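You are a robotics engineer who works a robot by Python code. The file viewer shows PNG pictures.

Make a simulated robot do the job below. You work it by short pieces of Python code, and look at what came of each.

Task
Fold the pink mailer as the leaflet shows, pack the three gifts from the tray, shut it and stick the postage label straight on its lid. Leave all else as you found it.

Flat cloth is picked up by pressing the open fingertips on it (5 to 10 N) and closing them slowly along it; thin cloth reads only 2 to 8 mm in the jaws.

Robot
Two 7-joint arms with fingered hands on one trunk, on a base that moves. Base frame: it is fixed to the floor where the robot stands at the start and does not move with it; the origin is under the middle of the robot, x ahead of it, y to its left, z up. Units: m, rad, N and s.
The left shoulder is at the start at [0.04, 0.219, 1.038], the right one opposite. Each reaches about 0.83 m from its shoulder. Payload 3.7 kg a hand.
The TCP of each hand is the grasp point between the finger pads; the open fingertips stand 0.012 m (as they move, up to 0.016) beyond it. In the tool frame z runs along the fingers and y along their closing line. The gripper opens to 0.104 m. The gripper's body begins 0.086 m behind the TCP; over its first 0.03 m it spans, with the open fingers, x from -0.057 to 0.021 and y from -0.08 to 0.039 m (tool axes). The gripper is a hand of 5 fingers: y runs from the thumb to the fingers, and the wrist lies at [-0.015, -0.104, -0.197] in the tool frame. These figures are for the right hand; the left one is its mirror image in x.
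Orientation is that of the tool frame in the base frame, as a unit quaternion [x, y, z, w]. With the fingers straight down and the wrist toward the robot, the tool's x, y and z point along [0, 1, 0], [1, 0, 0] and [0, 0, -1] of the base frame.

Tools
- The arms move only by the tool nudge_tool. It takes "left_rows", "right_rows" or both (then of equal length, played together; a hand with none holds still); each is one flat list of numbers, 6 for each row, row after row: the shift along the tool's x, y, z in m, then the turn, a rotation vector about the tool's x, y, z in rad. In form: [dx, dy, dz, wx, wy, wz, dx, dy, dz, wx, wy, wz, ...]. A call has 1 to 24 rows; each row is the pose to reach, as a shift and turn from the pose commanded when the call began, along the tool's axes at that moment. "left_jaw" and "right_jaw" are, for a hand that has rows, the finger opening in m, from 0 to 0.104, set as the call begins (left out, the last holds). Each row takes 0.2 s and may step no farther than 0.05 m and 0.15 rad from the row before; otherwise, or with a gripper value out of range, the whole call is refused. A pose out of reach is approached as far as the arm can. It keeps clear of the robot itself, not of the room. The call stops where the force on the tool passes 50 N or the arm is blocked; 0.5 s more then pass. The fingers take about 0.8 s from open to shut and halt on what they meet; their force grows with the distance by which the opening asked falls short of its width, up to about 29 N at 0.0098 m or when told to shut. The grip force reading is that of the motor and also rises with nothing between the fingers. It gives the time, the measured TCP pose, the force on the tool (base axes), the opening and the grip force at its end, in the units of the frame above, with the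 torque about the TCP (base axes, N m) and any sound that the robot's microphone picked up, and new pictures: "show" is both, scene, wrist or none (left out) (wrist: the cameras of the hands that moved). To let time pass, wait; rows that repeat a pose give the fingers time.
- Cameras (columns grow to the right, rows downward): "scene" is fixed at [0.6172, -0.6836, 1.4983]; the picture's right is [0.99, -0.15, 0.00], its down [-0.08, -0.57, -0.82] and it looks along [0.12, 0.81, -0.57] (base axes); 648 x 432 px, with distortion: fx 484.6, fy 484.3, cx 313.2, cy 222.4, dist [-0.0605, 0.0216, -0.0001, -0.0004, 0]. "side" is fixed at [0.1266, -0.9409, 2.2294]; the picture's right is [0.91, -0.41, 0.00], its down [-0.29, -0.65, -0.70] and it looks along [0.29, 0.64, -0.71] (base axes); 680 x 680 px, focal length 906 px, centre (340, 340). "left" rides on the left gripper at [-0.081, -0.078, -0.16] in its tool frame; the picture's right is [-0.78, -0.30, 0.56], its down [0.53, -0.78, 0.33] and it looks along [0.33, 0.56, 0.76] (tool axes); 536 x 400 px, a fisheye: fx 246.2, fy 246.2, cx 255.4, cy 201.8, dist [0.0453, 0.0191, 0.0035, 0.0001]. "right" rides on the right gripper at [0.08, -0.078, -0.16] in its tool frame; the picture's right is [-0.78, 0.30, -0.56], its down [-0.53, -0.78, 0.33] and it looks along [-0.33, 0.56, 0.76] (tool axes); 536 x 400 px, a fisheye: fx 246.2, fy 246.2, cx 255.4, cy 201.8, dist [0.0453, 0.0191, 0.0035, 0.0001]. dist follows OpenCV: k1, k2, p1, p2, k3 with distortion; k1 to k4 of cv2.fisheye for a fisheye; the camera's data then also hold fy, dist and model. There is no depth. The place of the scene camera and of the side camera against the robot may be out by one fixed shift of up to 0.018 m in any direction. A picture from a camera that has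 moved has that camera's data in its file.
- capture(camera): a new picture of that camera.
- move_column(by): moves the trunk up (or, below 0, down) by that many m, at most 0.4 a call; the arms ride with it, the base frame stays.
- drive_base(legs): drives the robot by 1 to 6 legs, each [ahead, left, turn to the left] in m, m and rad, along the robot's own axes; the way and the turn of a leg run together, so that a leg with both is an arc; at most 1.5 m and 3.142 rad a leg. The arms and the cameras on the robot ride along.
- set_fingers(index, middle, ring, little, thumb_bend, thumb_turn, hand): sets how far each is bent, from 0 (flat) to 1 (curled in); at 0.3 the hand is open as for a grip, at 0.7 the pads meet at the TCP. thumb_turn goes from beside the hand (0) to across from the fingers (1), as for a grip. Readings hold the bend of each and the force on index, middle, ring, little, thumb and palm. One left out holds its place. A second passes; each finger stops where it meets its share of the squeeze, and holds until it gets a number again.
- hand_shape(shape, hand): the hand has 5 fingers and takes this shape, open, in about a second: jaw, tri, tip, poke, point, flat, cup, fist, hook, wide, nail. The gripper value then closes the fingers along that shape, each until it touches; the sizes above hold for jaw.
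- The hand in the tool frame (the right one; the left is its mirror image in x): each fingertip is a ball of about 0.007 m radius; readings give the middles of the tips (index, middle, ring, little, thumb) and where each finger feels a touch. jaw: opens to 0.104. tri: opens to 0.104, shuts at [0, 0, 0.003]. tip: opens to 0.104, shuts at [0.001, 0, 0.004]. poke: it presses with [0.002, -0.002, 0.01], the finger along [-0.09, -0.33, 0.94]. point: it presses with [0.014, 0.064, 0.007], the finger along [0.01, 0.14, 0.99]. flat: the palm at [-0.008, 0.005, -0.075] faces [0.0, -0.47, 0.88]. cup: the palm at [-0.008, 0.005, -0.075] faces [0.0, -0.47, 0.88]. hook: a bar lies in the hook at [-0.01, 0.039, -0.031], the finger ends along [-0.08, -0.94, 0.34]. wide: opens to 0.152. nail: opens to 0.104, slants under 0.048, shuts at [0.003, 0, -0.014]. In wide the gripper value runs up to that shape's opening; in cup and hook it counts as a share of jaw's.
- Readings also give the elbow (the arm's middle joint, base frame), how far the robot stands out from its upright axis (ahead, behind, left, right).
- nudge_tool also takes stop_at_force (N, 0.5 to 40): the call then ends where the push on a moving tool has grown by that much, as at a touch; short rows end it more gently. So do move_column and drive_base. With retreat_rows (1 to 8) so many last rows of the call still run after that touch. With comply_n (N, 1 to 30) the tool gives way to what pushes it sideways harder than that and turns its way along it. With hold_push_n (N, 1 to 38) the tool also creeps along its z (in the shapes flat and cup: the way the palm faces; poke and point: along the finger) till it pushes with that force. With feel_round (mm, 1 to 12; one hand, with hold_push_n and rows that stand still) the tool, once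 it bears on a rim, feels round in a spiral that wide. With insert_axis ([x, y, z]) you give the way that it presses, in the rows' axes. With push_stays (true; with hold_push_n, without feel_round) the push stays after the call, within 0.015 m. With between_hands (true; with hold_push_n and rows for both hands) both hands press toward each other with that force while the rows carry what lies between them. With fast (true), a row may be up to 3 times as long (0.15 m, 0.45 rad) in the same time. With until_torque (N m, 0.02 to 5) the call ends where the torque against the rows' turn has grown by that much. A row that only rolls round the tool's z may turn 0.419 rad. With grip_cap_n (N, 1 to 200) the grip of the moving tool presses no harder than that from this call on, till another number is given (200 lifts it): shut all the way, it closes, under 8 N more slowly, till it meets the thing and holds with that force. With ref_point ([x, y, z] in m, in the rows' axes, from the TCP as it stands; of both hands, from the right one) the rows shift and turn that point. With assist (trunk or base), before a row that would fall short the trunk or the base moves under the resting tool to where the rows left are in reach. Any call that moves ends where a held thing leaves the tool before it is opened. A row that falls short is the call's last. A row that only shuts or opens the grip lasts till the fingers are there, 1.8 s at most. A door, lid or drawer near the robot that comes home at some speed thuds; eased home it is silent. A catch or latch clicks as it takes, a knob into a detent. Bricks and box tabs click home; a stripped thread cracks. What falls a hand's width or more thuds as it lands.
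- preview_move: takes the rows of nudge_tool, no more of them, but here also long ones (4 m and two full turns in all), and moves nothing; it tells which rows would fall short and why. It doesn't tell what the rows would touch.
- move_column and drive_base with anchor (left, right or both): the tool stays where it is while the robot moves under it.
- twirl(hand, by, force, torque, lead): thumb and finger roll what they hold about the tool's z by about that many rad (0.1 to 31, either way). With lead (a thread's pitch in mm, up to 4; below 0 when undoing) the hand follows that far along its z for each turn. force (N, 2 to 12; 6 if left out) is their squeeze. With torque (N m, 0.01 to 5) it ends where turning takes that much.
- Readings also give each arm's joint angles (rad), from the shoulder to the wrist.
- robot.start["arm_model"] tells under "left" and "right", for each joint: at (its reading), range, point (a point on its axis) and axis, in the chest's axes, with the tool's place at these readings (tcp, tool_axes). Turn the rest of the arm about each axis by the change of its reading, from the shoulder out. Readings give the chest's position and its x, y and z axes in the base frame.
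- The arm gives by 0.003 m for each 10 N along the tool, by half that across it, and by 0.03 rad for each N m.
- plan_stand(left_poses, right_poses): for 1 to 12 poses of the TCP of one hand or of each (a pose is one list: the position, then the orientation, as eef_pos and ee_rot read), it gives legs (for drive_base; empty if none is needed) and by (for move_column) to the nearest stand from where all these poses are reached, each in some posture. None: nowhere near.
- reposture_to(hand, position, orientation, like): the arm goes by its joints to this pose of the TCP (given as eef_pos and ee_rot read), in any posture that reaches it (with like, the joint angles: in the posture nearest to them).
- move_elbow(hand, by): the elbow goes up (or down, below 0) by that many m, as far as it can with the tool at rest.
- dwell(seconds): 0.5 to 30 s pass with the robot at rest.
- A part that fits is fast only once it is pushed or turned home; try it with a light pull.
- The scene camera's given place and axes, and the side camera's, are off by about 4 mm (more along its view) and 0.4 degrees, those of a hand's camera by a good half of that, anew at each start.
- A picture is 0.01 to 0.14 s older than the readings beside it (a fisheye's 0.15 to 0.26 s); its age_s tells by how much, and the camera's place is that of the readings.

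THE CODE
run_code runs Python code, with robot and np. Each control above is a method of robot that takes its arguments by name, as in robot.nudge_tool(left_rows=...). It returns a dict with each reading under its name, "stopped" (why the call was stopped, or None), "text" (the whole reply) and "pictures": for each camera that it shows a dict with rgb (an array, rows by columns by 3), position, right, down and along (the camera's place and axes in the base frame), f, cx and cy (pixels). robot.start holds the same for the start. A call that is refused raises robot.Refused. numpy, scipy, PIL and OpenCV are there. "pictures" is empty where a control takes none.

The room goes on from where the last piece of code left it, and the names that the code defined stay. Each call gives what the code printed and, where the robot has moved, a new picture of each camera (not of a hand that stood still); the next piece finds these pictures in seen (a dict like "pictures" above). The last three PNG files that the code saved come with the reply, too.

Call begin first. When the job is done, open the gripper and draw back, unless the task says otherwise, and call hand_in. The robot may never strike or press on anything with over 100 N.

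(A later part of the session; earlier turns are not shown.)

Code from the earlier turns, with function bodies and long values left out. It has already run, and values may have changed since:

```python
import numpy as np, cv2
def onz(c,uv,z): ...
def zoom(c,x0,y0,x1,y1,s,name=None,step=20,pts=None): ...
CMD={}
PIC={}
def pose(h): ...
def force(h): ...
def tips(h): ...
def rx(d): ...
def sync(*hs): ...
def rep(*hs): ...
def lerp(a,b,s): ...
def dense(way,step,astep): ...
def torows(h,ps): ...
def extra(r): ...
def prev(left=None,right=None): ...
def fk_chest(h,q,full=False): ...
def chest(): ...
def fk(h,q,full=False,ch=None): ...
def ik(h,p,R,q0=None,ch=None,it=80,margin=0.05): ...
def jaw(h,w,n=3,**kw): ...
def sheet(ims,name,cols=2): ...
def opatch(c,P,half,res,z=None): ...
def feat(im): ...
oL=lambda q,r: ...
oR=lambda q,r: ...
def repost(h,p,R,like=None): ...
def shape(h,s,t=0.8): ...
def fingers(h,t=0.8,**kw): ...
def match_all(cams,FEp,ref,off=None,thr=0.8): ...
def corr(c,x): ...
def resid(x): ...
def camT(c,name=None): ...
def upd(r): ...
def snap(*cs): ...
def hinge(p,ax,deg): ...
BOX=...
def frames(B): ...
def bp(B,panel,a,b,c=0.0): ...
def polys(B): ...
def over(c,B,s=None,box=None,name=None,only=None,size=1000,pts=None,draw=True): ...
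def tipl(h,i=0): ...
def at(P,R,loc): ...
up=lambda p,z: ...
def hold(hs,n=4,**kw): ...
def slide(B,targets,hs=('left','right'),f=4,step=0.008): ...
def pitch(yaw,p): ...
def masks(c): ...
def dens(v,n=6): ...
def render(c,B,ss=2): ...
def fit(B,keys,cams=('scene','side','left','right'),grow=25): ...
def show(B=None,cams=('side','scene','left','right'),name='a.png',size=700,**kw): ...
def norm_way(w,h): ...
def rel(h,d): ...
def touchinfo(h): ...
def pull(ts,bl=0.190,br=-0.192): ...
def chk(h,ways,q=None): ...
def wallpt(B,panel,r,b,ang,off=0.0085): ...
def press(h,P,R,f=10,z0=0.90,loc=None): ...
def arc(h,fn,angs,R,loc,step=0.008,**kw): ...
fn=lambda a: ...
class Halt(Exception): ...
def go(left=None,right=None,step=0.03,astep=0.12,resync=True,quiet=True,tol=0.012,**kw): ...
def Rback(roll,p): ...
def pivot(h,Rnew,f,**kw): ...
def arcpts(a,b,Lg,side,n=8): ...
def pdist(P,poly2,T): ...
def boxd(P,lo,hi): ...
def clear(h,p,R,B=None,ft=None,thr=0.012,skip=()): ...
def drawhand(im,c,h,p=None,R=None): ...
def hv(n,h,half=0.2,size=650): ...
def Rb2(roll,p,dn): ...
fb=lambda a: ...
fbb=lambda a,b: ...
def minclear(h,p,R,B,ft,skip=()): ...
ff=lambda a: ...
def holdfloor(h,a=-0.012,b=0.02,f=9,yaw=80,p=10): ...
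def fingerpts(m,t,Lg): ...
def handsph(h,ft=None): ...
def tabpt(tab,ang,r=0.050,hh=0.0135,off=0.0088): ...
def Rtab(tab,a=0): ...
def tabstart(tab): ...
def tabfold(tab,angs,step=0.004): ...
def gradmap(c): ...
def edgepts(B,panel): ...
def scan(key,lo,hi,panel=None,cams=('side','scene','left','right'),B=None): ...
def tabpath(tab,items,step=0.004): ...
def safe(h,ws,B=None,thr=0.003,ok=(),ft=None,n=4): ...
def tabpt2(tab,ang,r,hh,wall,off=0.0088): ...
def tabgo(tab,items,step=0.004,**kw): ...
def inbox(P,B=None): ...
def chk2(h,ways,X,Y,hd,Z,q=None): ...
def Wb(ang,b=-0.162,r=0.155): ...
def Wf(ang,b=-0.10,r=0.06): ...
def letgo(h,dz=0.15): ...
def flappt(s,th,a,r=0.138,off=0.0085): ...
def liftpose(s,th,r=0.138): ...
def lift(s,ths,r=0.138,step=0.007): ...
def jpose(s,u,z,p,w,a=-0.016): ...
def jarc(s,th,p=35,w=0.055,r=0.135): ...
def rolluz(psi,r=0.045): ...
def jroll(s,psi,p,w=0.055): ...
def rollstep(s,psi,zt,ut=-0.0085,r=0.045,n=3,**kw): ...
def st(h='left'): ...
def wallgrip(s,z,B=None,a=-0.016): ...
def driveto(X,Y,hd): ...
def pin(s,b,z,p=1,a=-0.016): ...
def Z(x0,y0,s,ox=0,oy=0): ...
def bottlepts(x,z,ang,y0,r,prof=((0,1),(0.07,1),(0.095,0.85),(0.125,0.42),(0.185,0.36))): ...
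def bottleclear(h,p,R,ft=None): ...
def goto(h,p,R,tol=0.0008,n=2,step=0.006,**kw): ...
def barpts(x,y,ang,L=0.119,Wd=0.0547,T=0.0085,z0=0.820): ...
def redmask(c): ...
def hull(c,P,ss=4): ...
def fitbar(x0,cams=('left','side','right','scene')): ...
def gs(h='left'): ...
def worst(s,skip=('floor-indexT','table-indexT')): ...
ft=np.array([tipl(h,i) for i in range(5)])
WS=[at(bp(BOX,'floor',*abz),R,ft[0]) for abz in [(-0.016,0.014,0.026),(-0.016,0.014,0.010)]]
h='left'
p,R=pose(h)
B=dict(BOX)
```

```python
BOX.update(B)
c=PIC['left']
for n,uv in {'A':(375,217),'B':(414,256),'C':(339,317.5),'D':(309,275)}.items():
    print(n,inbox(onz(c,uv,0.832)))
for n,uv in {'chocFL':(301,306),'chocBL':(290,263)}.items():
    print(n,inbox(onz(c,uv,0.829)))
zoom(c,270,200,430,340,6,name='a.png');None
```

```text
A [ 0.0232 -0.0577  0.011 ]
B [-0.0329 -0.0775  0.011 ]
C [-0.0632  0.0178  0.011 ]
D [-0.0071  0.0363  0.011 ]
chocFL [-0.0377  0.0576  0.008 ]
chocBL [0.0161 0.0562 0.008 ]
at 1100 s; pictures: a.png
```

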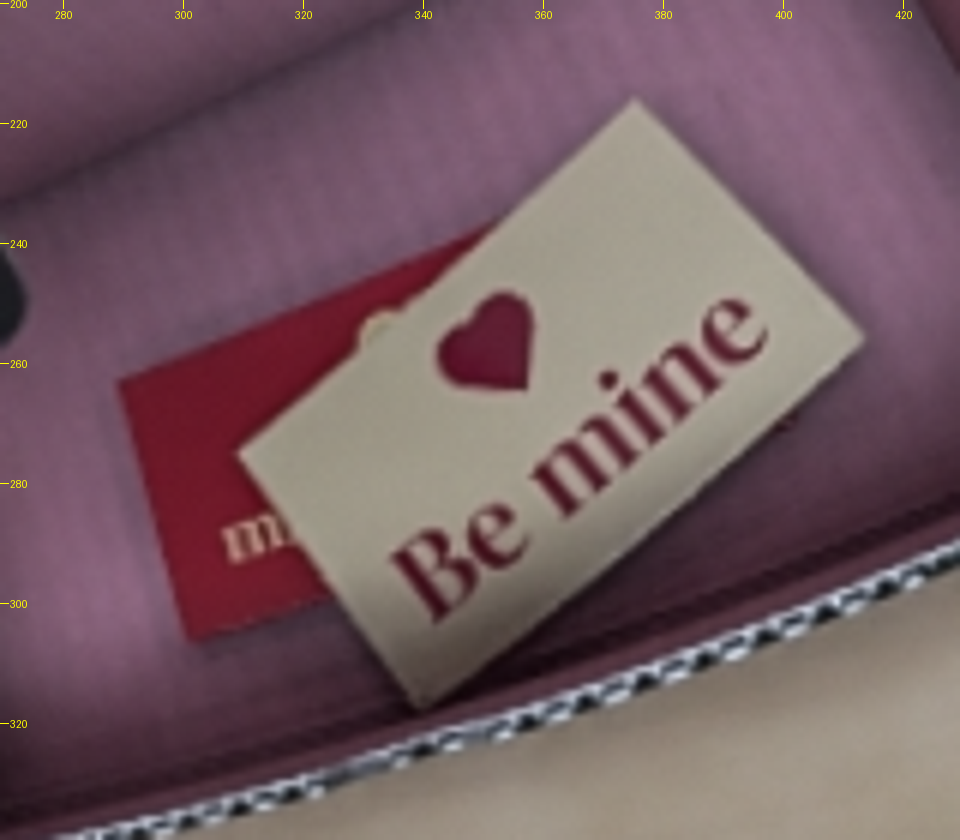

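```python
h='left'
p,R=pose(h)
go(left=[(np.array([0.60,0.06,0.96]),pitch(2,-8))],step=0.01,astep=0.05)
fingers(h,thumb_bend=0.3); fingers(h,index=0.92)
r=robot.dwell(seconds=0.6);upd(r);print(r['left_bend'])
ft=np.array([tipl(h,i) for i in range(5)]);print(np.round(ft,4))
for pp in (-15,-10,-5):
  R=pitch(2,pp)
  for abz in [(-0.054,-0.07,0.06),(-0.054,-0.07,0.011),(-0.054,0.0,0.011)]:
    w=at(bp(BOX,'floor',*abz),R,ft[4]); print(pp,abz,np.round(inbox(w[0]),3),clear(h,w[0],w[1],BOX,ft=ft,thr=0.02))
```

```text
[0.91, 0.93, 0.95, 0.96, 0.34, 1.0]
[[-0.0038 -0.0158 -0.0397]
 [ 0.0087 -0.0039 -0.0472]
 [ 0.0246 -0.0068 -0.0549]
 [ 0.0374 -0.0091 -0.0624]
 [ 0.0063 -0.0593  0.0016]]
-15 (-0.054, -0.07, 0.06) [ 0.004 -0.077  0.046] front-thumb 4, back-middle 8, back-ring 13, back-index 16, back-little 18, lid-middle 10, lid-ring 14, lid-index 17, lid-little 18
-15 (-0.054, -0.07, 0.011) [ 0.004 -0.077 -0.003] floor-thumbT 2, floor-middle 9, floor-index 11, floor-ring 16, front-thumb 4, back-middle 6, back-ring 11, back-index 14, back-little 15, back-palm 19, lid-index 17, lid-middle 17, lid-ring 18, lid-palm 19, tFR-thumb 17, sR-thumb 14, sR-palm 17, iR-thumb 14, iR-palm 17, table-thumbT 5, table-middle 11, table-index 14, table-ring 18
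-15 (-0.054, 0.0, 0.011) [ 0.004 -0.007 -0.003] floor-thumbT 2, floor-middle 9, floor-index 11, floor-ring 16, front-thumb 4, back-middle 6, back-ring 11, back-index 14, back-little 15, back-palm 19, lid-index 17, lid-middle 17, lid-ring 18, lid-palm 19, table-thumbT 5, table-middle 11, table-index 14, table-ring 18
-10 (-0.054, -0.07, 0.06) [ 0.005 -0.077  0.051] front-thumb 3, back-middle 9, back-ring 15, back-index 19, lid-middle 10, lid-ring 15, lid-index 19
-10 (-0.054, -0.07, 0.011) [ 0.005 -0.077  0.002] floor-thumbT 2, floor-middle 16, floor-index 17, front-thumb 3, back-middle 7, back-ring 13, back-index 16, back-little 19, tFR-thumb 18, sR-thumb 14, sR-palm 19, iR-thumb 14, iR-palm 19, table-thumbT 5, table-middle 18, table-index 20
-10 (-0.054, 0.0, 0.011) [ 0.005 -0.007  0.002] floor-thumbT 2, floor-middle 16, floor-index 17, front-thumb 3, back-middle 7, back-ring 13, back-index 16, back-little 19, table-thumbT 5, table-middle 18, table-index 20
-5 (-0.054, -0.07, 0.06) [ 0.005 -0.077  0.056] front-thumb 2, back-middle 13, back-ring 20, lid-middle 12, lid-ring 18
-5 (-0.054, -0.07, 0.011) [ 0.005 -0.077  0.007] floor-thumbT 2, front-thumb 2, back-middle 10, back-ring 16, back-index 19, tFR-thumb 18, sR-thumb 14, iR-thumb 14, table-thumbT 5
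-5 (-0.054, 0.0, 0.011) [ 0.005 -0.007  0.007] floor-thumbT 2, front-thumb 2, back-middle 10, back-ring 16, back-index 19, table-thumbT 5
at 1106 s; pictures: scene, left, side
```

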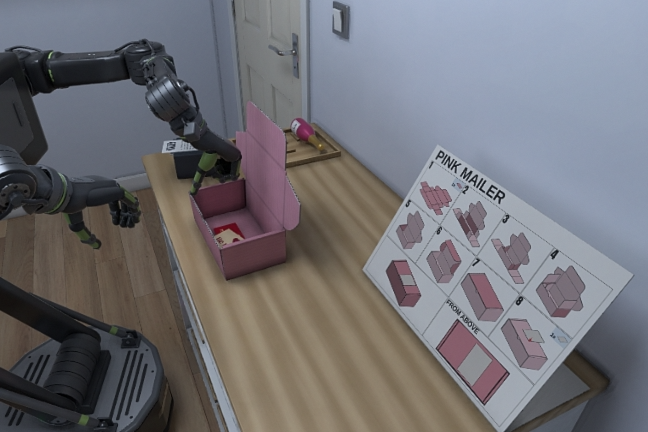

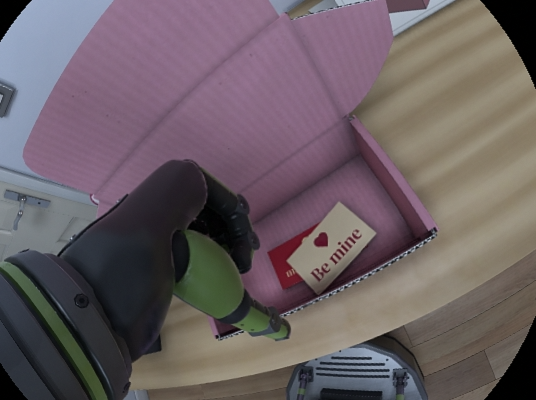

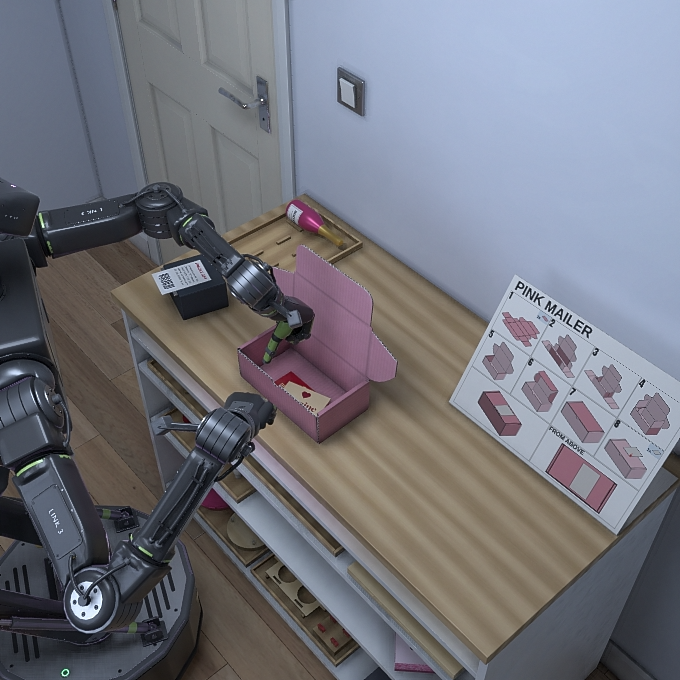

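```python
h='left'
R=pitch(2,-5)
WS=[at(bp(BOX,'floor',*abz),R,ft[4]) for abz in [(-0.050,-0.052,0.11),(-0.051,-0.052,0.06),(-0.051,-0.052,0.025),(-0.0515,-0.052,0.0122),(-0.0515,0.004,0.0125)]]
chk(h,WS)
go(left=WS[:1],step=0.012,astep=0.05); goto(h,*WS[0]); print(inbox(tips(h)[4]))
go(left=WS[1:3],step=0.005,stop_at_force=2.0); st(h)
goto(h,*WS[2]); print(inbox(tips(h)[4]))
```

```text
left err 0.0001 q [ 1.58 -0.23 -1.6   0.88  1.04 -1.51  1.52] elbow [0.49 0.3  1.14] wrist [0.54 0.01 1.13]
left err 0.0000 q [ 1.49 -0.24 -1.66  0.86  1.   -1.44  1.56] elbow [0.49 0.3  1.11] wrist [0.54 0.01 1.08]
left err 0.0000 q [ 1.43 -0.25 -1.69  0.82  0.96 -1.38  1.57] elbow [0.48 0.3  1.09] wrist [0.54 0.01 1.05]
left err 0.0001 q [ 1.41 -0.26 -1.7   0.8   0.95 -1.36  1.58] elbow [0.48 0.29 1.09] wrist [0.54 0.01 1.04]
left err 0.0001 q [ 1.43 -0.03 -1.72  1.17  0.93 -1.43  1.7 ] elbow [0.52 0.36 1.09] wrist [0.54 0.07 1.04]
at [ 0.6297 -0.0005  0.9277] F [0.3 0.1 0. ] [0.0, 0.1, 0.1, 0.0, 0.0, 0.0]
[-0.0497 -0.0528  0.1105]
open 0.0483 g 0.1 F [-0.7  0.6 -0.1] [0.0, 0.1, 0.0, 0.1, 0.1, 0.0] mid [ 0.009  -0.0486  0.0692] thumb [-0.0502 -0.051   0.0252] []
at [ 0.6282 -0.0019  0.8442] F [ 0.9 -0.7  0. ] [0.1, 0.0, 0.0, 0.0, 0.0, 0.1]
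[-0.0512 -0.0537  0.0269]
at 1115 s; pictures: scene, left, side
```

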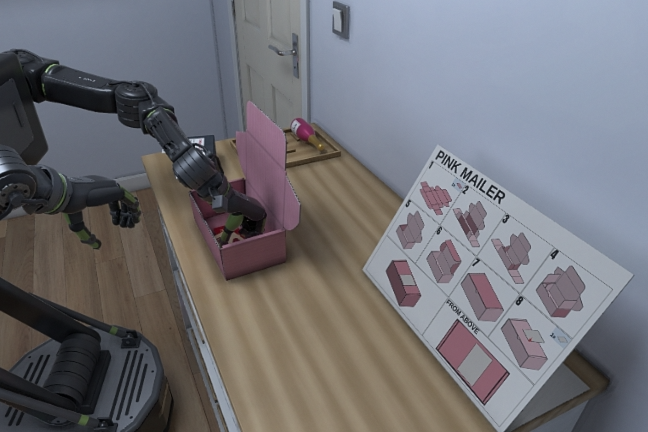

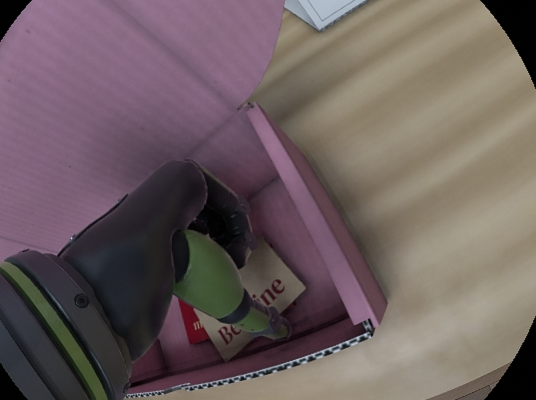

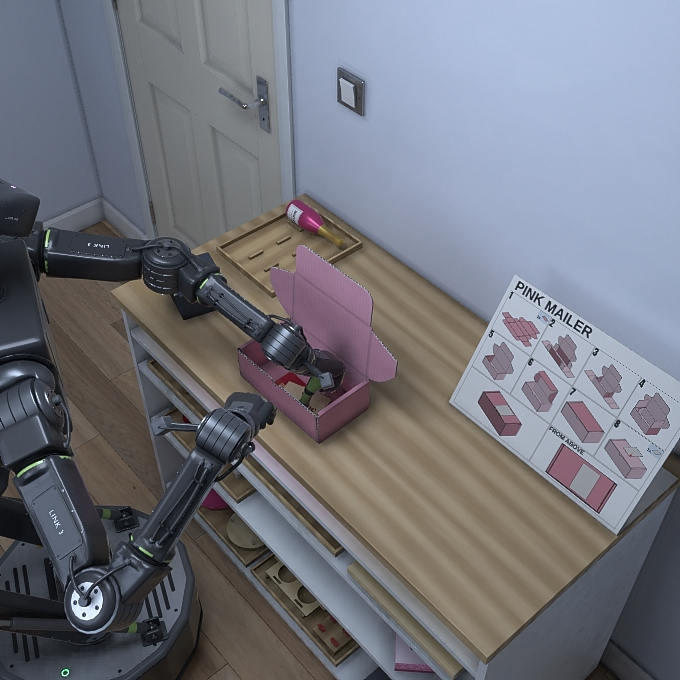

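```python
h='left'
go(left=[WS[3]],step=0.003,stop_at_force=2.0); st(h)
for b in (-0.03,-0.01,0.006):
    w=at(bp(BOX,'floor',-0.0515,b,0.0122),R,ft[4])
    go(left=[w],step=0.004,stop_at_force=2.5); st(h)
```

```text
open 0.0483 g 0.1 F [-0.6 -0.6 -1.3] [0.0, 0.0, 0.0, 0.0, 0.0, 0.1] mid [ 0.0084 -0.0479  0.0546] thumb [-0.0509 -0.0507  0.0107] []
open 0.0483 g 0.1 F [ 0.1  1.2 -0.7] [0.0, 0.0, 0.0, 0.1, 0.1, 0.0] mid [ 0.0081 -0.0271  0.057 ] thumb [-0.0514 -0.0292  0.0133] []
open 0.0483 g 0.1 F [ 0.  -0.2 -0.5] [0.0, 0.0, 0.1, 0.0, 0.0, 0.0] mid [ 0.0096 -0.0073  0.0562] thumb [-0.0499 -0.0097  0.0125] []
open 0.0482 g 0.4 F [-0.1  0.4 -0.5] [0.0, 0.0, 0.0, 0.1, 0.2, 0.1] mid [0.0034 0.007  0.0557] thumb [-0.0561  0.0053  0.012 ] []
at 1121 s; pictures: scene, left, side
```

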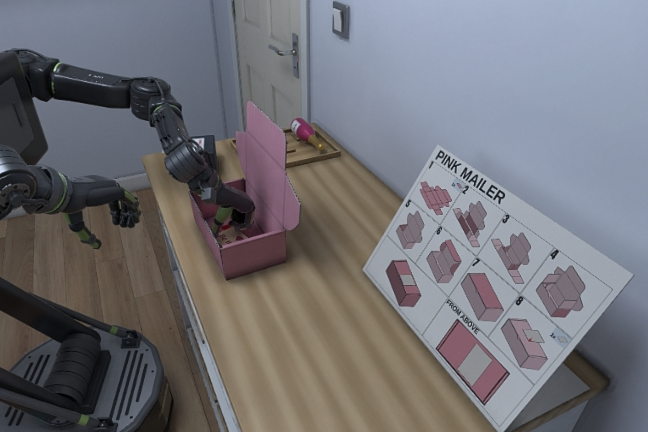

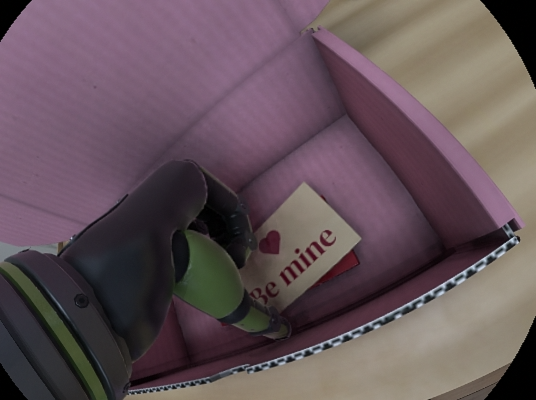

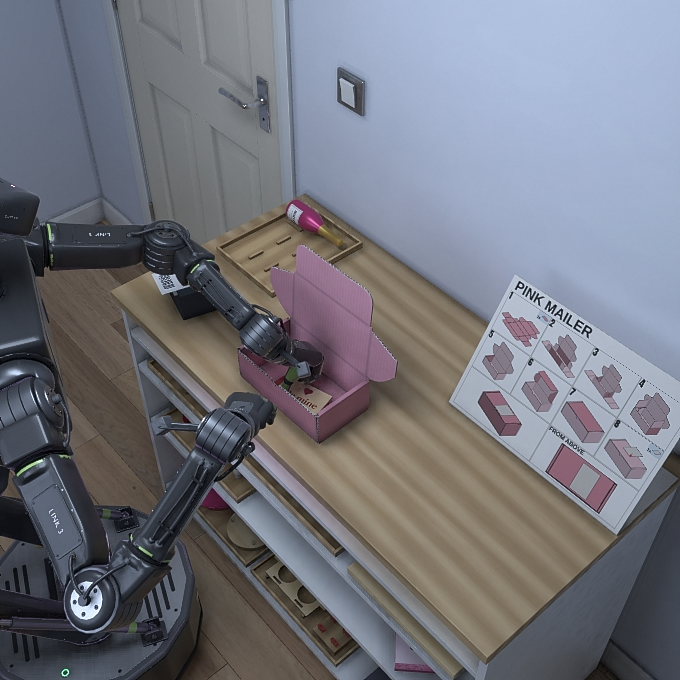

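```python
h='left'
for ab in ((-0.053,0.016),(-0.046,0.017)):
    w=at(bp(BOX,'floor',ab[0],ab[1],0.0122),R,ft[4])
    go(left=[w],step=0.003,stop_at_force=2.5); st(h)
w=at(bp(BOX,'floor',-0.049,0.017,0.03),R,ft[4]); w2=at(bp(BOX,'floor',-0.047,0.017,0.13),R,ft[4])
go(left=[w,w2],step=0.008); st(h)
snap('scene','side','left')
B=dict(BOX)
fit(B,['x','y','yaw'],cams=('scene','side','left'),grow=10)
BOX.update(B)
zoom(PIC['left'],230,170,430,340,5,name='a.png');None
```

```text
open 0.048 g 0.0 F [ 0.2 -0.3  0.6] [0.0, 0.0, 0.0, 0.0, 0.0, 0.0] mid [0.0078 0.0178 0.0555] thumb [-0.051   0.016   0.0117] []
open 0.048 g 0.2 F [-0.6 -0.5 -0.5] [0.0, 0.1, 0.0, 0.0, 0.2, 0.1] mid [0.0142 0.0196 0.0559] thumb [-0.0447  0.0179  0.0121] []
open 0.048 g 0.1 F [-0.  -0.8 -1. ] [0.1, 0.0, 0.0, 0.1, 0.1, 0.1] mid [0.0135 0.0183 0.1732] thumb [-0.0453  0.0167  0.1294] []
{'x': 0.6188, 'y': 0.0582, 'yaw': 2.0057} 3733 -> 3539
at 1127 s; pictures: scene, left, side, a.png
```

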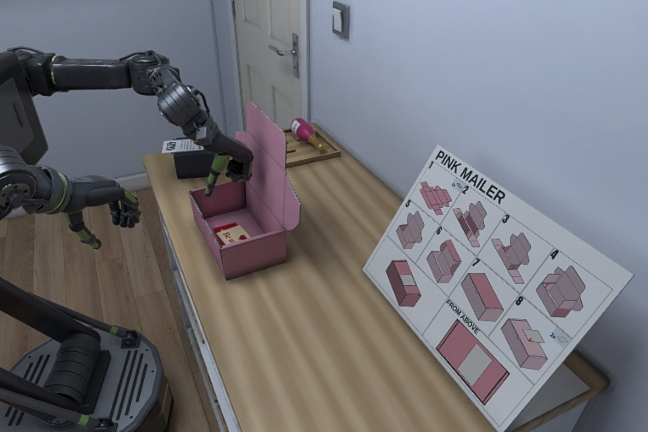

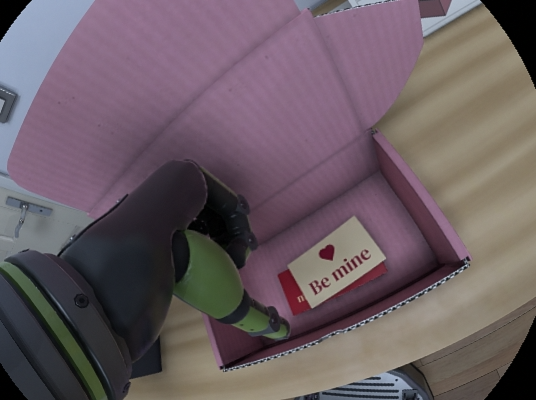

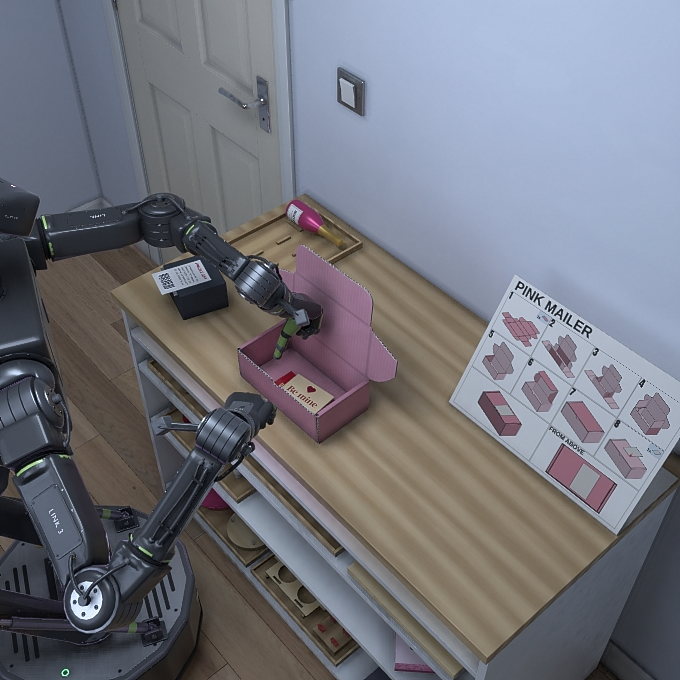

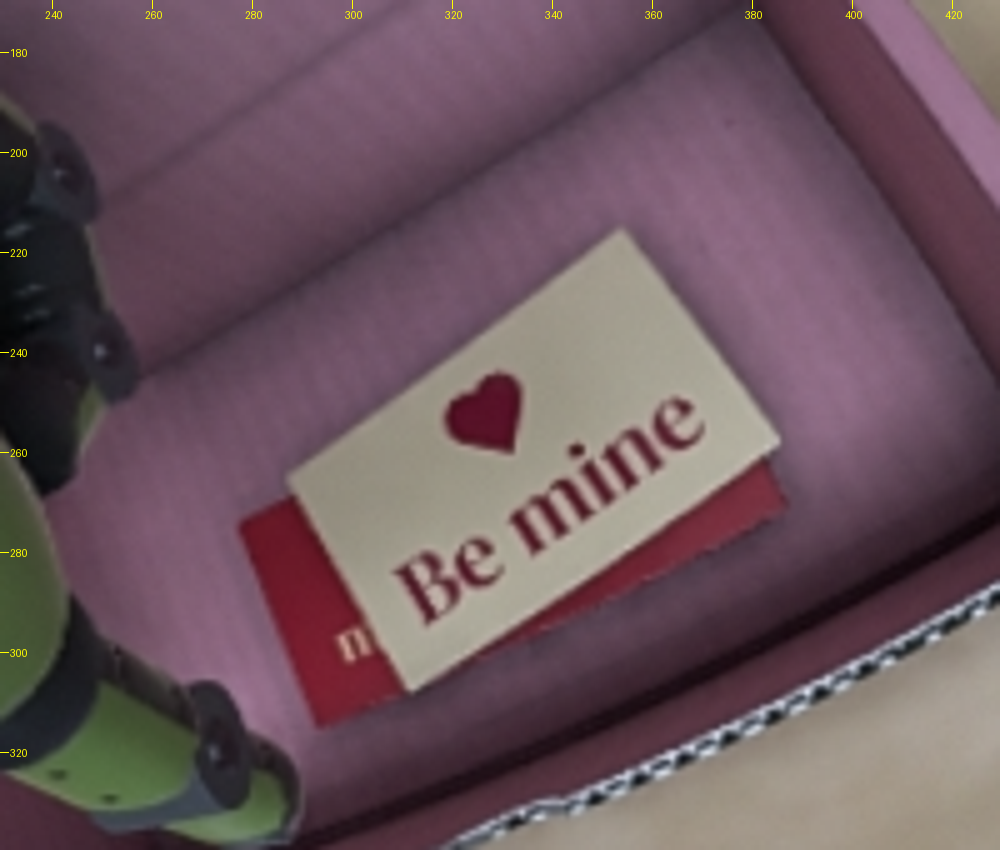

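```python
h='left'
c=PIC['left']
CARD={n:inbox(onz(c,uv,0.832)) for n,uv in {'A':(354,215),'B':(386,257),'C':(312,308),'D':(287,265)}.items()};print(CARD)
W=[(np.array([0.59,0.12,0.99]),pitch(2,0)),(np.array([0.585,0.30,1.0]),pitch(0,10))]
safe(h,W,BOX)
go(left=W,step=0.025,astep=0.08)
shape(h,'jaw')
W=[(np.array([0.62,0.43,1.0]),pitch(0,15)),(np.array([0.80,0.47,0.99]),pitch(0,20)),(np.array([0.935,0.474,0.945]),pitch(0,20))]
chk(h,W+[(np.array([0.972,0.474,0.85]),pitch(0,20))])
safe(h,W,BOX)
go(left=W,step=0.03,astep=0.08,left_jaw=0.075)
snap('scene','side','left')
zoom(PIC['left'],170,100,430,330,4,name='a.png');None
```

```text
{'A': array([ 0.0327, -0.0604,  0.011 ]), 'B': array([-0.0261, -0.0678,  0.011 ]), 'C': array([-0.0386,  0.0311,  0.011 ]), 'D': array([0.021 , 0.0386, 0.011 ])}
left err 0.0038 q [ 1.85  1.28 -1.75  2.46  0.79 -1.54  1.55] elbow [0.44 0.74 1.16] wrist [0.47 0.44 1.16]
left err 0.0000 q [ 1.76  1.21 -1.8   1.86  0.68 -1.06  1.29] elbow [0.46 0.72 1.16] wrist [0.63 0.48 1.14]
left err 0.0001 q [ 1.63  0.88 -1.83  1.15  0.84 -0.68  1.1 ] elbow [0.52 0.64 1.15] wrist [0.77 0.49 1.09]
left err 0.0001 q [ 1.42  0.67 -1.86  0.72  0.9  -0.41  1.06] elbow [0.54 0.57 1.09] wrist [0.81 0.49 1.  ]
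at 1136 s; pictures: scene, left, side, a.png
```

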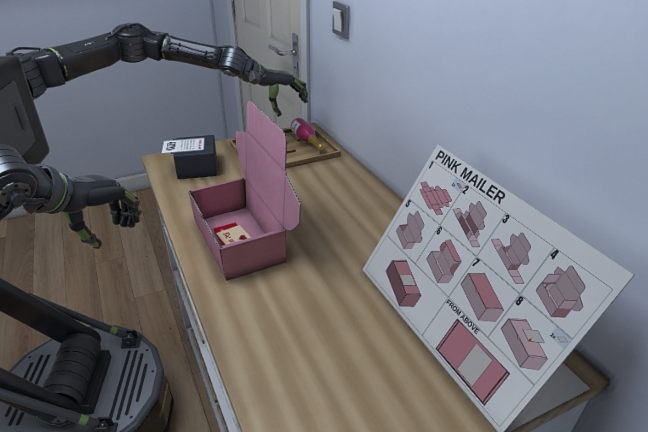

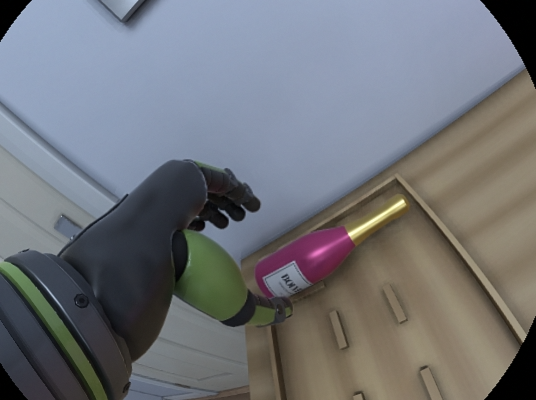

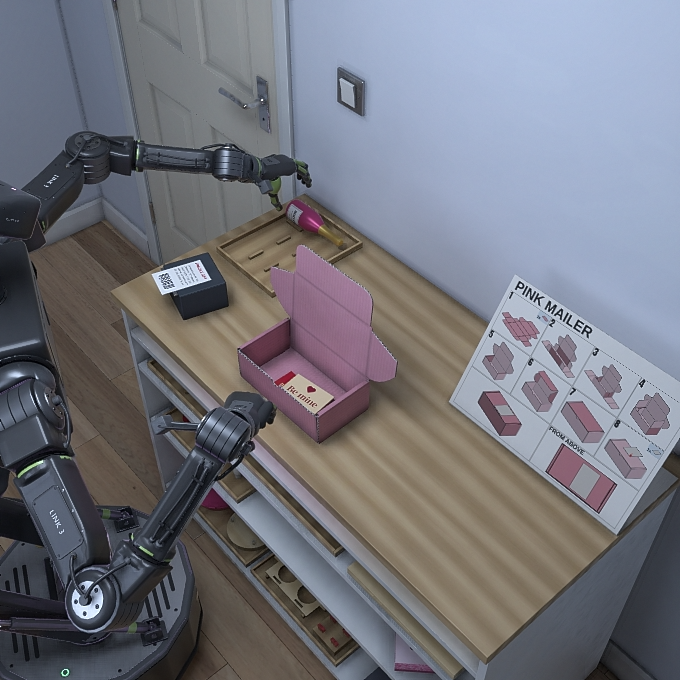

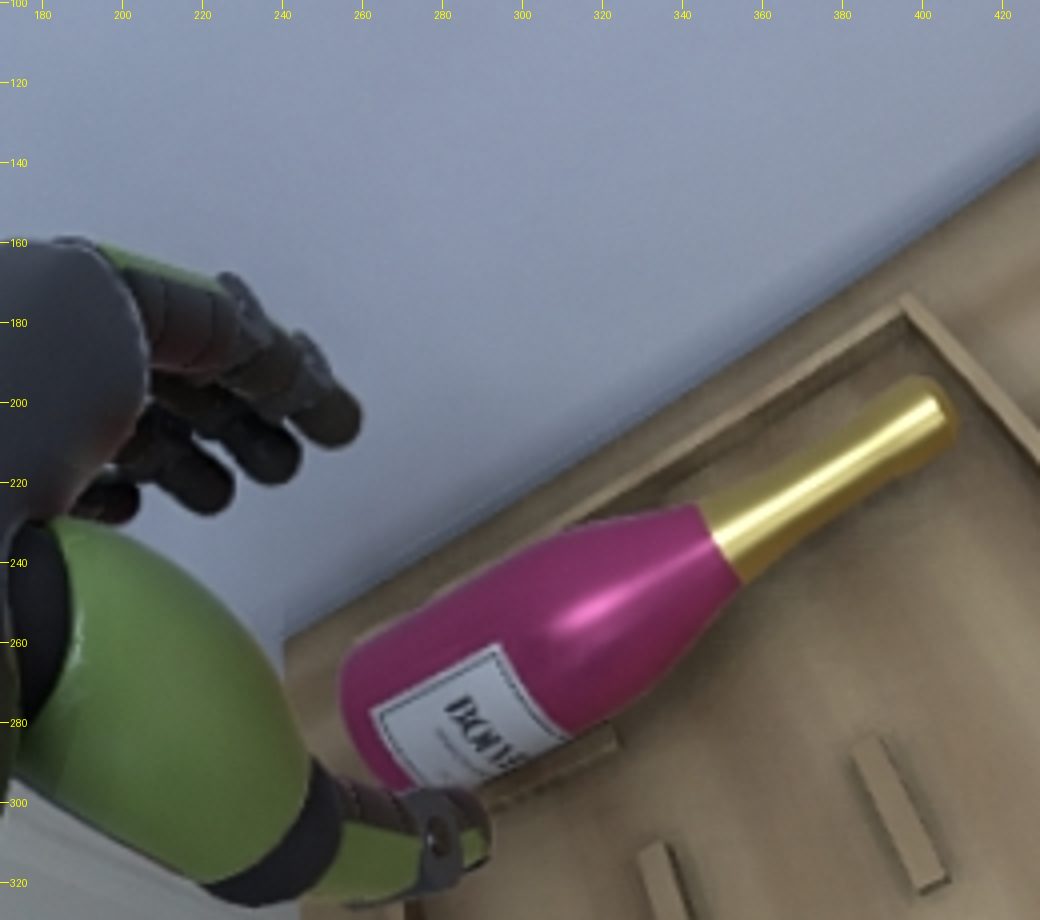

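```python
c=PIC['left']
for n,uv in {'chock R top':(323,282),'chock L':(293,299)}.items():
    print(n,onz(c,uv,0.835),onz(c,uv,0.831))
print(onz(c,(349,235),0.853),onz(c,(404,200),0.853))
try:
    P=bottlepts(0.970,0.853,0,0.529,0.026)
    print(np.shape(P))
    ims=[zoom(PIC['left'],220,160,430,330,4,pts=P[::3]),zoom(PIC['side'],270,180,370,270,8,pts=P[::3]),zoom(PIC['scene'],280,105,340,165,12,pts=P[::3])]
    sheet(ims,'a.png')
except Exception as e: print(e)
```

```text
chock R top [0.9479 0.4689 0.835 ] [0.9504 0.4702 0.831 ]
chock L [0.9451 0.5092 0.835 ] [0.9475 0.5112 0.831 ]
[0.9731 0.4191 0.853 ] [0.9738 0.3503 0.853 ]
(120, 3)
at 1136 s; pictures: a.png
```

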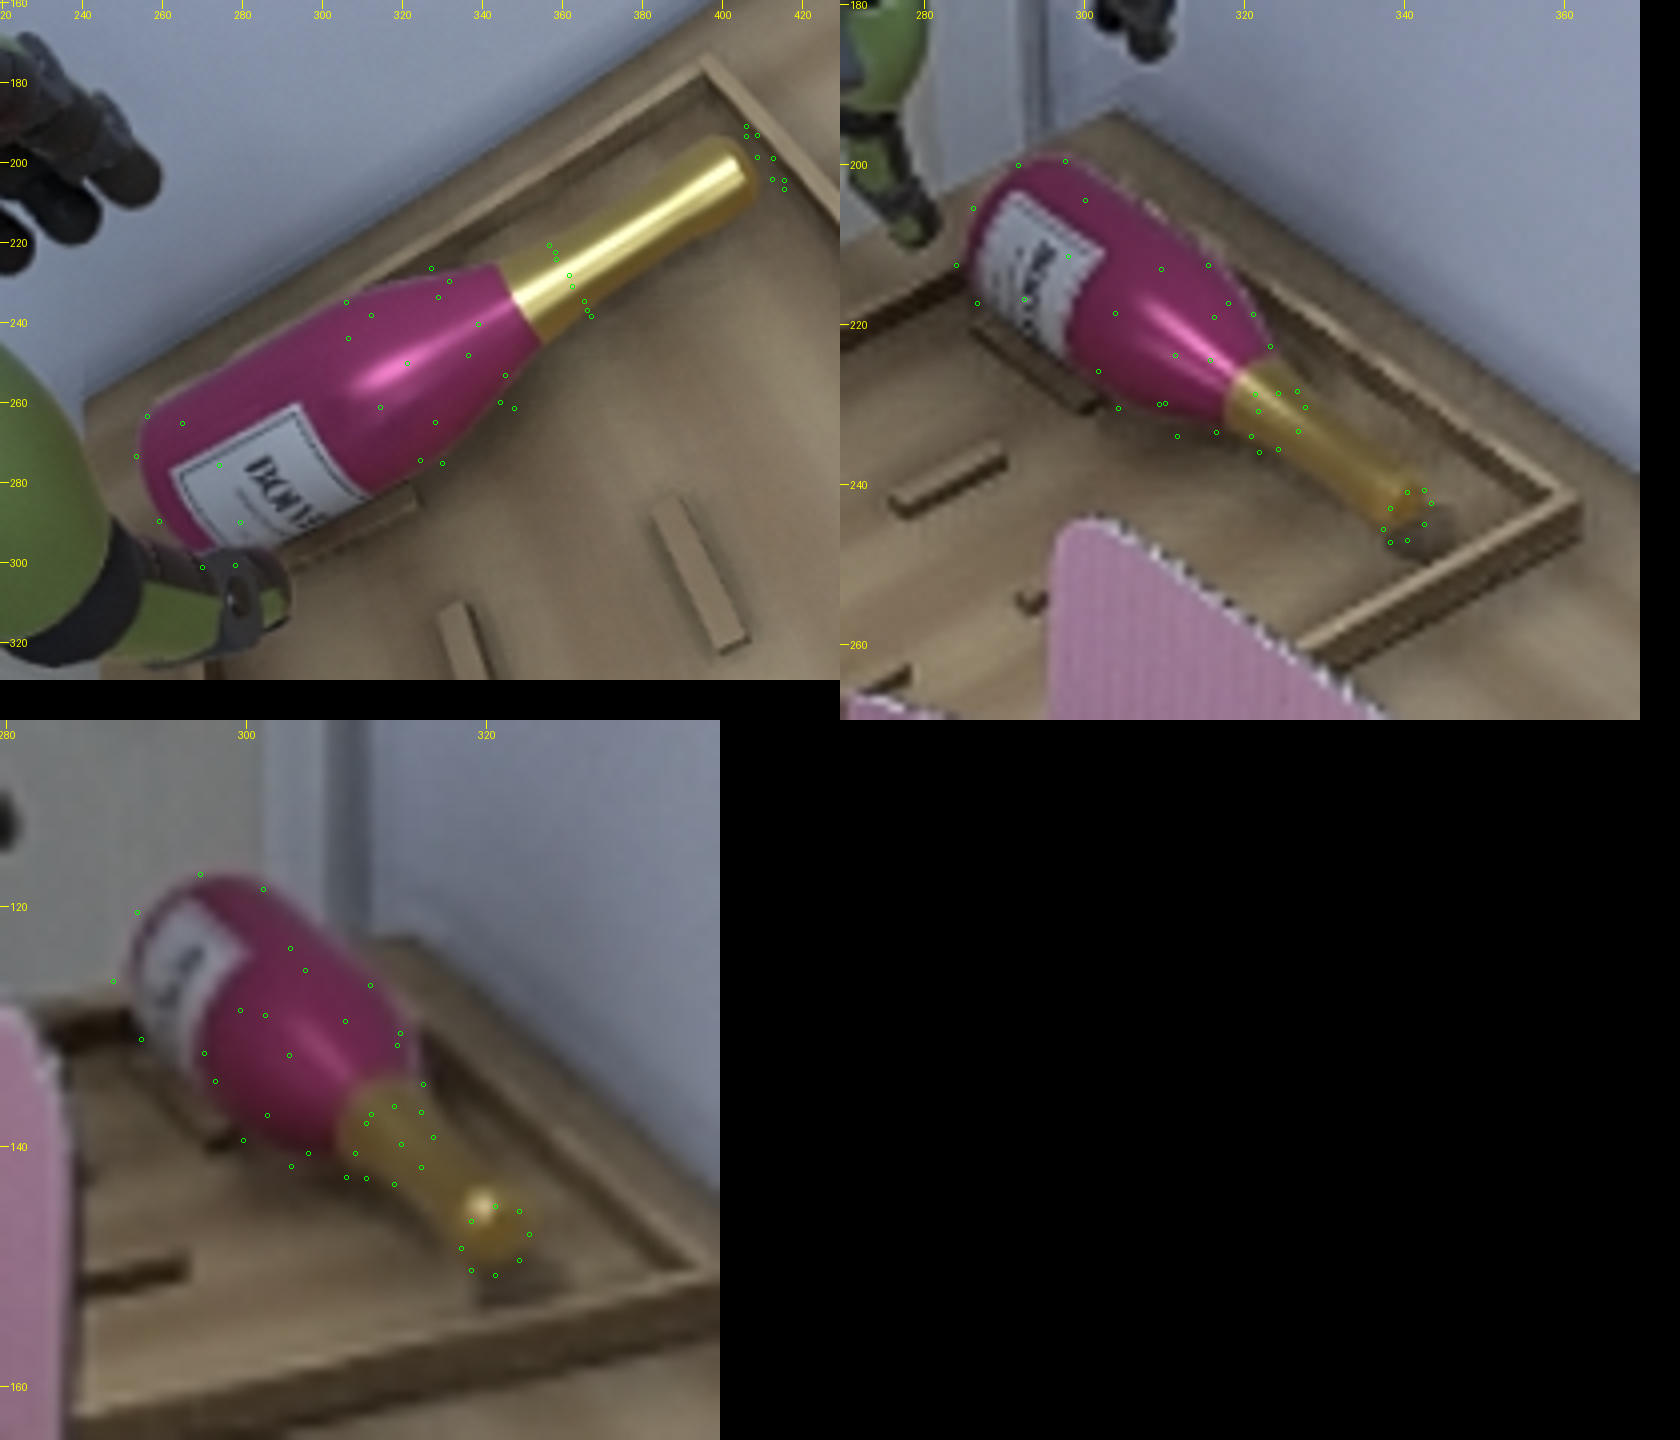

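```python
h='left'
Rb=pitch(0,15)
W=[(np.array([0.966,0.476,0.91]),Rb),(np.array([0.970,0.476,0.88]),Rb),(np.array([0.973,0.476,0.8525]),Rb)]
chk(h,W)
go(left=W[:1],step=0.012,astep=0.05,left_jaw=0.076)
goto(h,*W[0])
go(left=W[1:],step=0.005,stop_at_force=3); st(h)
goto(h,*W[2]); print(np.round(tips(h),4))
```

```text
left err 0.0001 q [ 1.57  0.72 -1.84  0.79  1.17 -0.6   0.77] elbow [0.54 0.59 1.13] wrist [0.81 0.49 1.07]
left err 0.0001 q [ 1.51  0.68 -1.84  0.71  1.18 -0.54  0.76] elbow [0.54 0.58 1.11] wrist [0.82 0.49 1.04]
left err 0.0001 q [ 1.44  0.63 -1.83  0.62  1.21 -0.48  0.73] elbow [0.55 0.56 1.09] wrist [0.82 0.49 1.02]
at [0.9664 0.4759 0.9099] F [-0.1 -1.1 -0.6] [0.0, 0.1, 0.0, 0.1, 0.0, 0.0]
open 0.0751 g 0.1 F [ 0.5  0.2 -0.5] [0.0, 0.0, 0.0, 0.0, 0.0, 0.0] mid [0.4128 0.414  0.0388] thumb [0.3246 0.4063 0.0166] []
at [0.972  0.4771 0.8529] F [ 1.  -0.4  0.1] [0.0, 0.0, 0.0, 0.0, 0.0, 0.1]
[[1.0165 0.4711 0.8602]
 [1.0162 0.4882 0.86  ]
 [1.0156 0.5045 0.8643]
 [1.013  0.5202 0.8775]
 [0.928  0.4773 0.839 ]]
at 1143 s; pictures: scene, left, side
```

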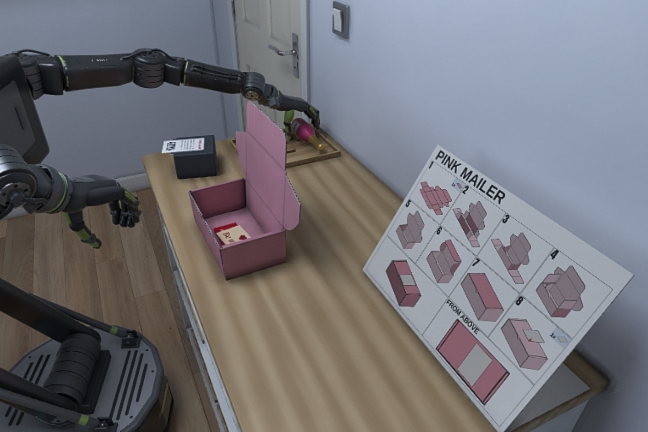

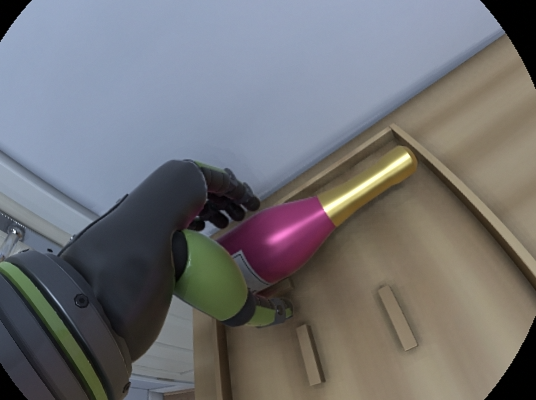

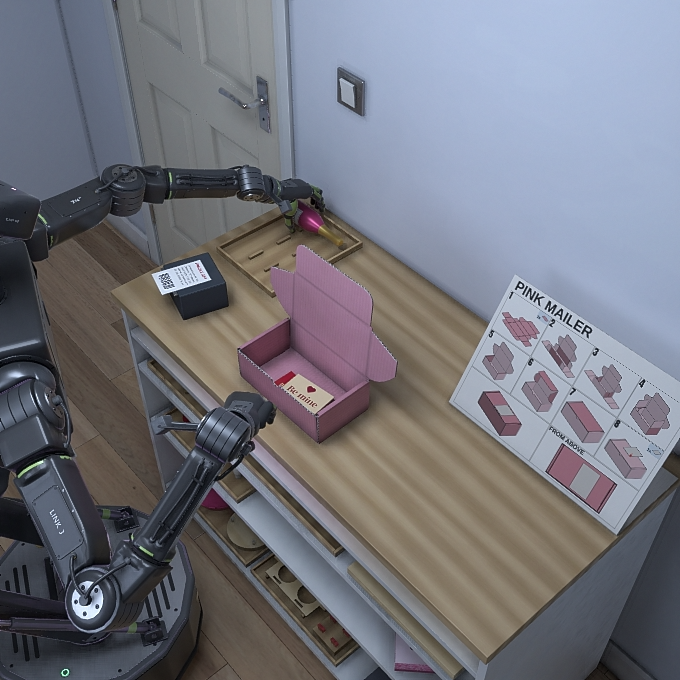

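```python
h='left'
r=jaw(h,0.058,n=2); st(h)
r=jaw(h,0.0,n=5,grip_cap_n=20); st(h)
r=robot.dwell(seconds=0.8);upd(r); st(h); print(np.round([tipl(h,i) for i in range(5)],4)); touchinfo(h)
```

```text
open 0.0579 g 0.1 F [-0.1  0.8  0.5] [0.0, 0.1, 0.1, 0.0, 0.0, 0.1] mid [0.4035 0.4156 0.037 ] thumb [0.3333 0.4081 0.0201] []
open 0.0453 g 20.0 F [-0.9 -0.2  0.3] [9.5, 5.2, 2.6, 0.5, 18.7, 0.0] mid [0.3987 0.4159 0.0358] thumb [0.3373 0.4076 0.0209] []
open 0.0456 g 20.4 F [-1.4  0.6  0.2] [9.5, 5.1, 2.6, 0.7, 18.8, 0.0] mid [0.3988 0.4159 0.0358] thumb [0.3374 0.4076 0.0209] []
[[-0.0063  0.0312  0.004 ]
 [ 0.0106  0.0307  0.0041]
 [ 0.0275  0.031  -0.0007]
 [ 0.0423  0.0299 -0.0118]
 [ 0.0002 -0.0322  0.0026]]
left F [-1.4  0.6  0.2] ff [9.5, 5.1, 2.6, 0.7, 18.8, 0.0] tip [1.0032 0.4709 0.8571] touch ['left_touch: [[-0.0063, 0.0263, 0.0031], [0.0106, 0.0259, 0.0031], [0.0272, 0.026, -0.0004], [0.0423, 0.0244, -0.0097], [-0.0004, -0.0268, 0.0031]]']
at 1146 s; pictures: scene, left, side
```

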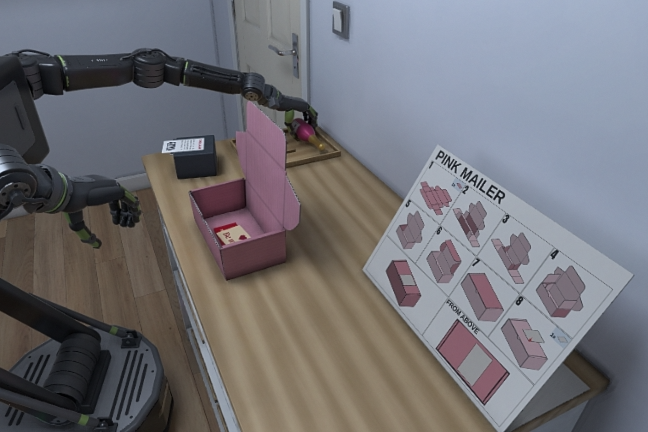

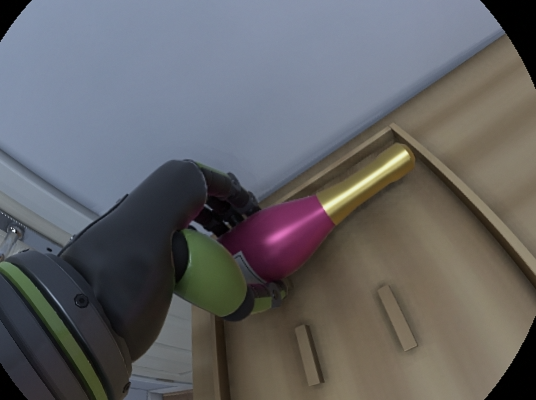

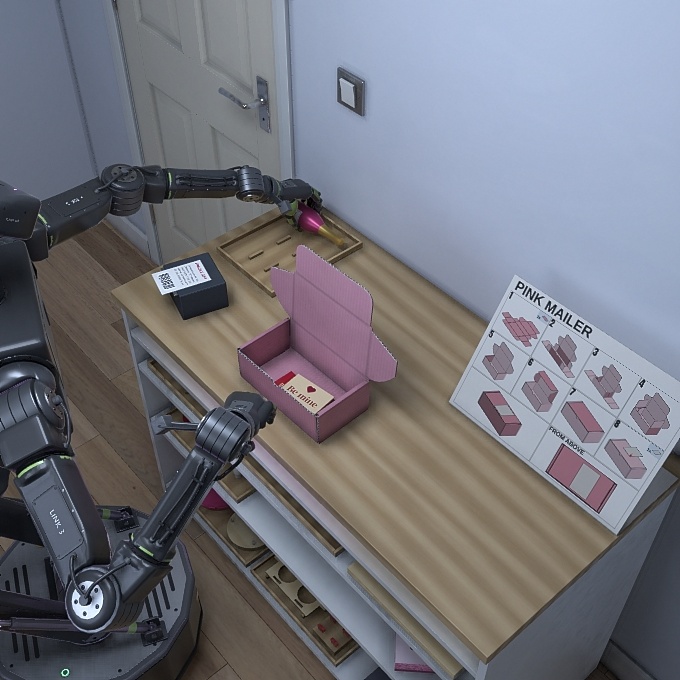

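```python
h='left'
p,R=pose(h)
go(left=[(p+[0,0,0.02],Rb)],step=0.004); st(h)
for i in range(2):
    r=robot.dwell(seconds=1.5);upd(r); st(h); print(r['left_mean force'],r['left_torque'],r['left_touch'])
```

```text
open 0.0451 g 20.3 F [ 0.  -0.6 -3.7] [9.5, 5.5, 2.6, 0.4, 18.7, 0.0] mid [0.3988 0.4169 0.0537] thumb [0.337  0.4077 0.0382] []
open 0.0451 g 19.7 F [-0.   0.3 -3.2] [9.5, 5.6, 2.3, 0.5, 18.6, 0.0] mid [0.3987 0.4177 0.054 ] thumb [0.3369 0.4085 0.0385] []
[-0.14, -0.05, -3.41] [0.03, 0.03, 0.0] [[-0.0072, 0.0267, 0.0032], [0.0115, 0.0266, 0.0035], [0.0267, 0.0257, 0.0012], [0.0424, 0.0236, -0.0095], [0.0002, -0.0267, 0.003]]
open 0.0451 g 20.3 F [-0.  -0.4 -3.9] [9.5, 5.5, 2.5, 0.5, 18.8, 0.0] mid [0.3987 0.4177 0.0541] thumb [0.3369 0.4085 0.0386] []
[0.05, -0.09, -3.45] [0.03, 0.04, -0.01] [[-0.0071, 0.0268, 0.0034], [0.0107, 0.0265, 0.0029], [0.0268, 0.026, 0.0014], [0.0414, 0.0245, -0.0102], [-0.0009, -0.0272, 0.0024]]
at 1151 s; pictures: scene, left, side
```

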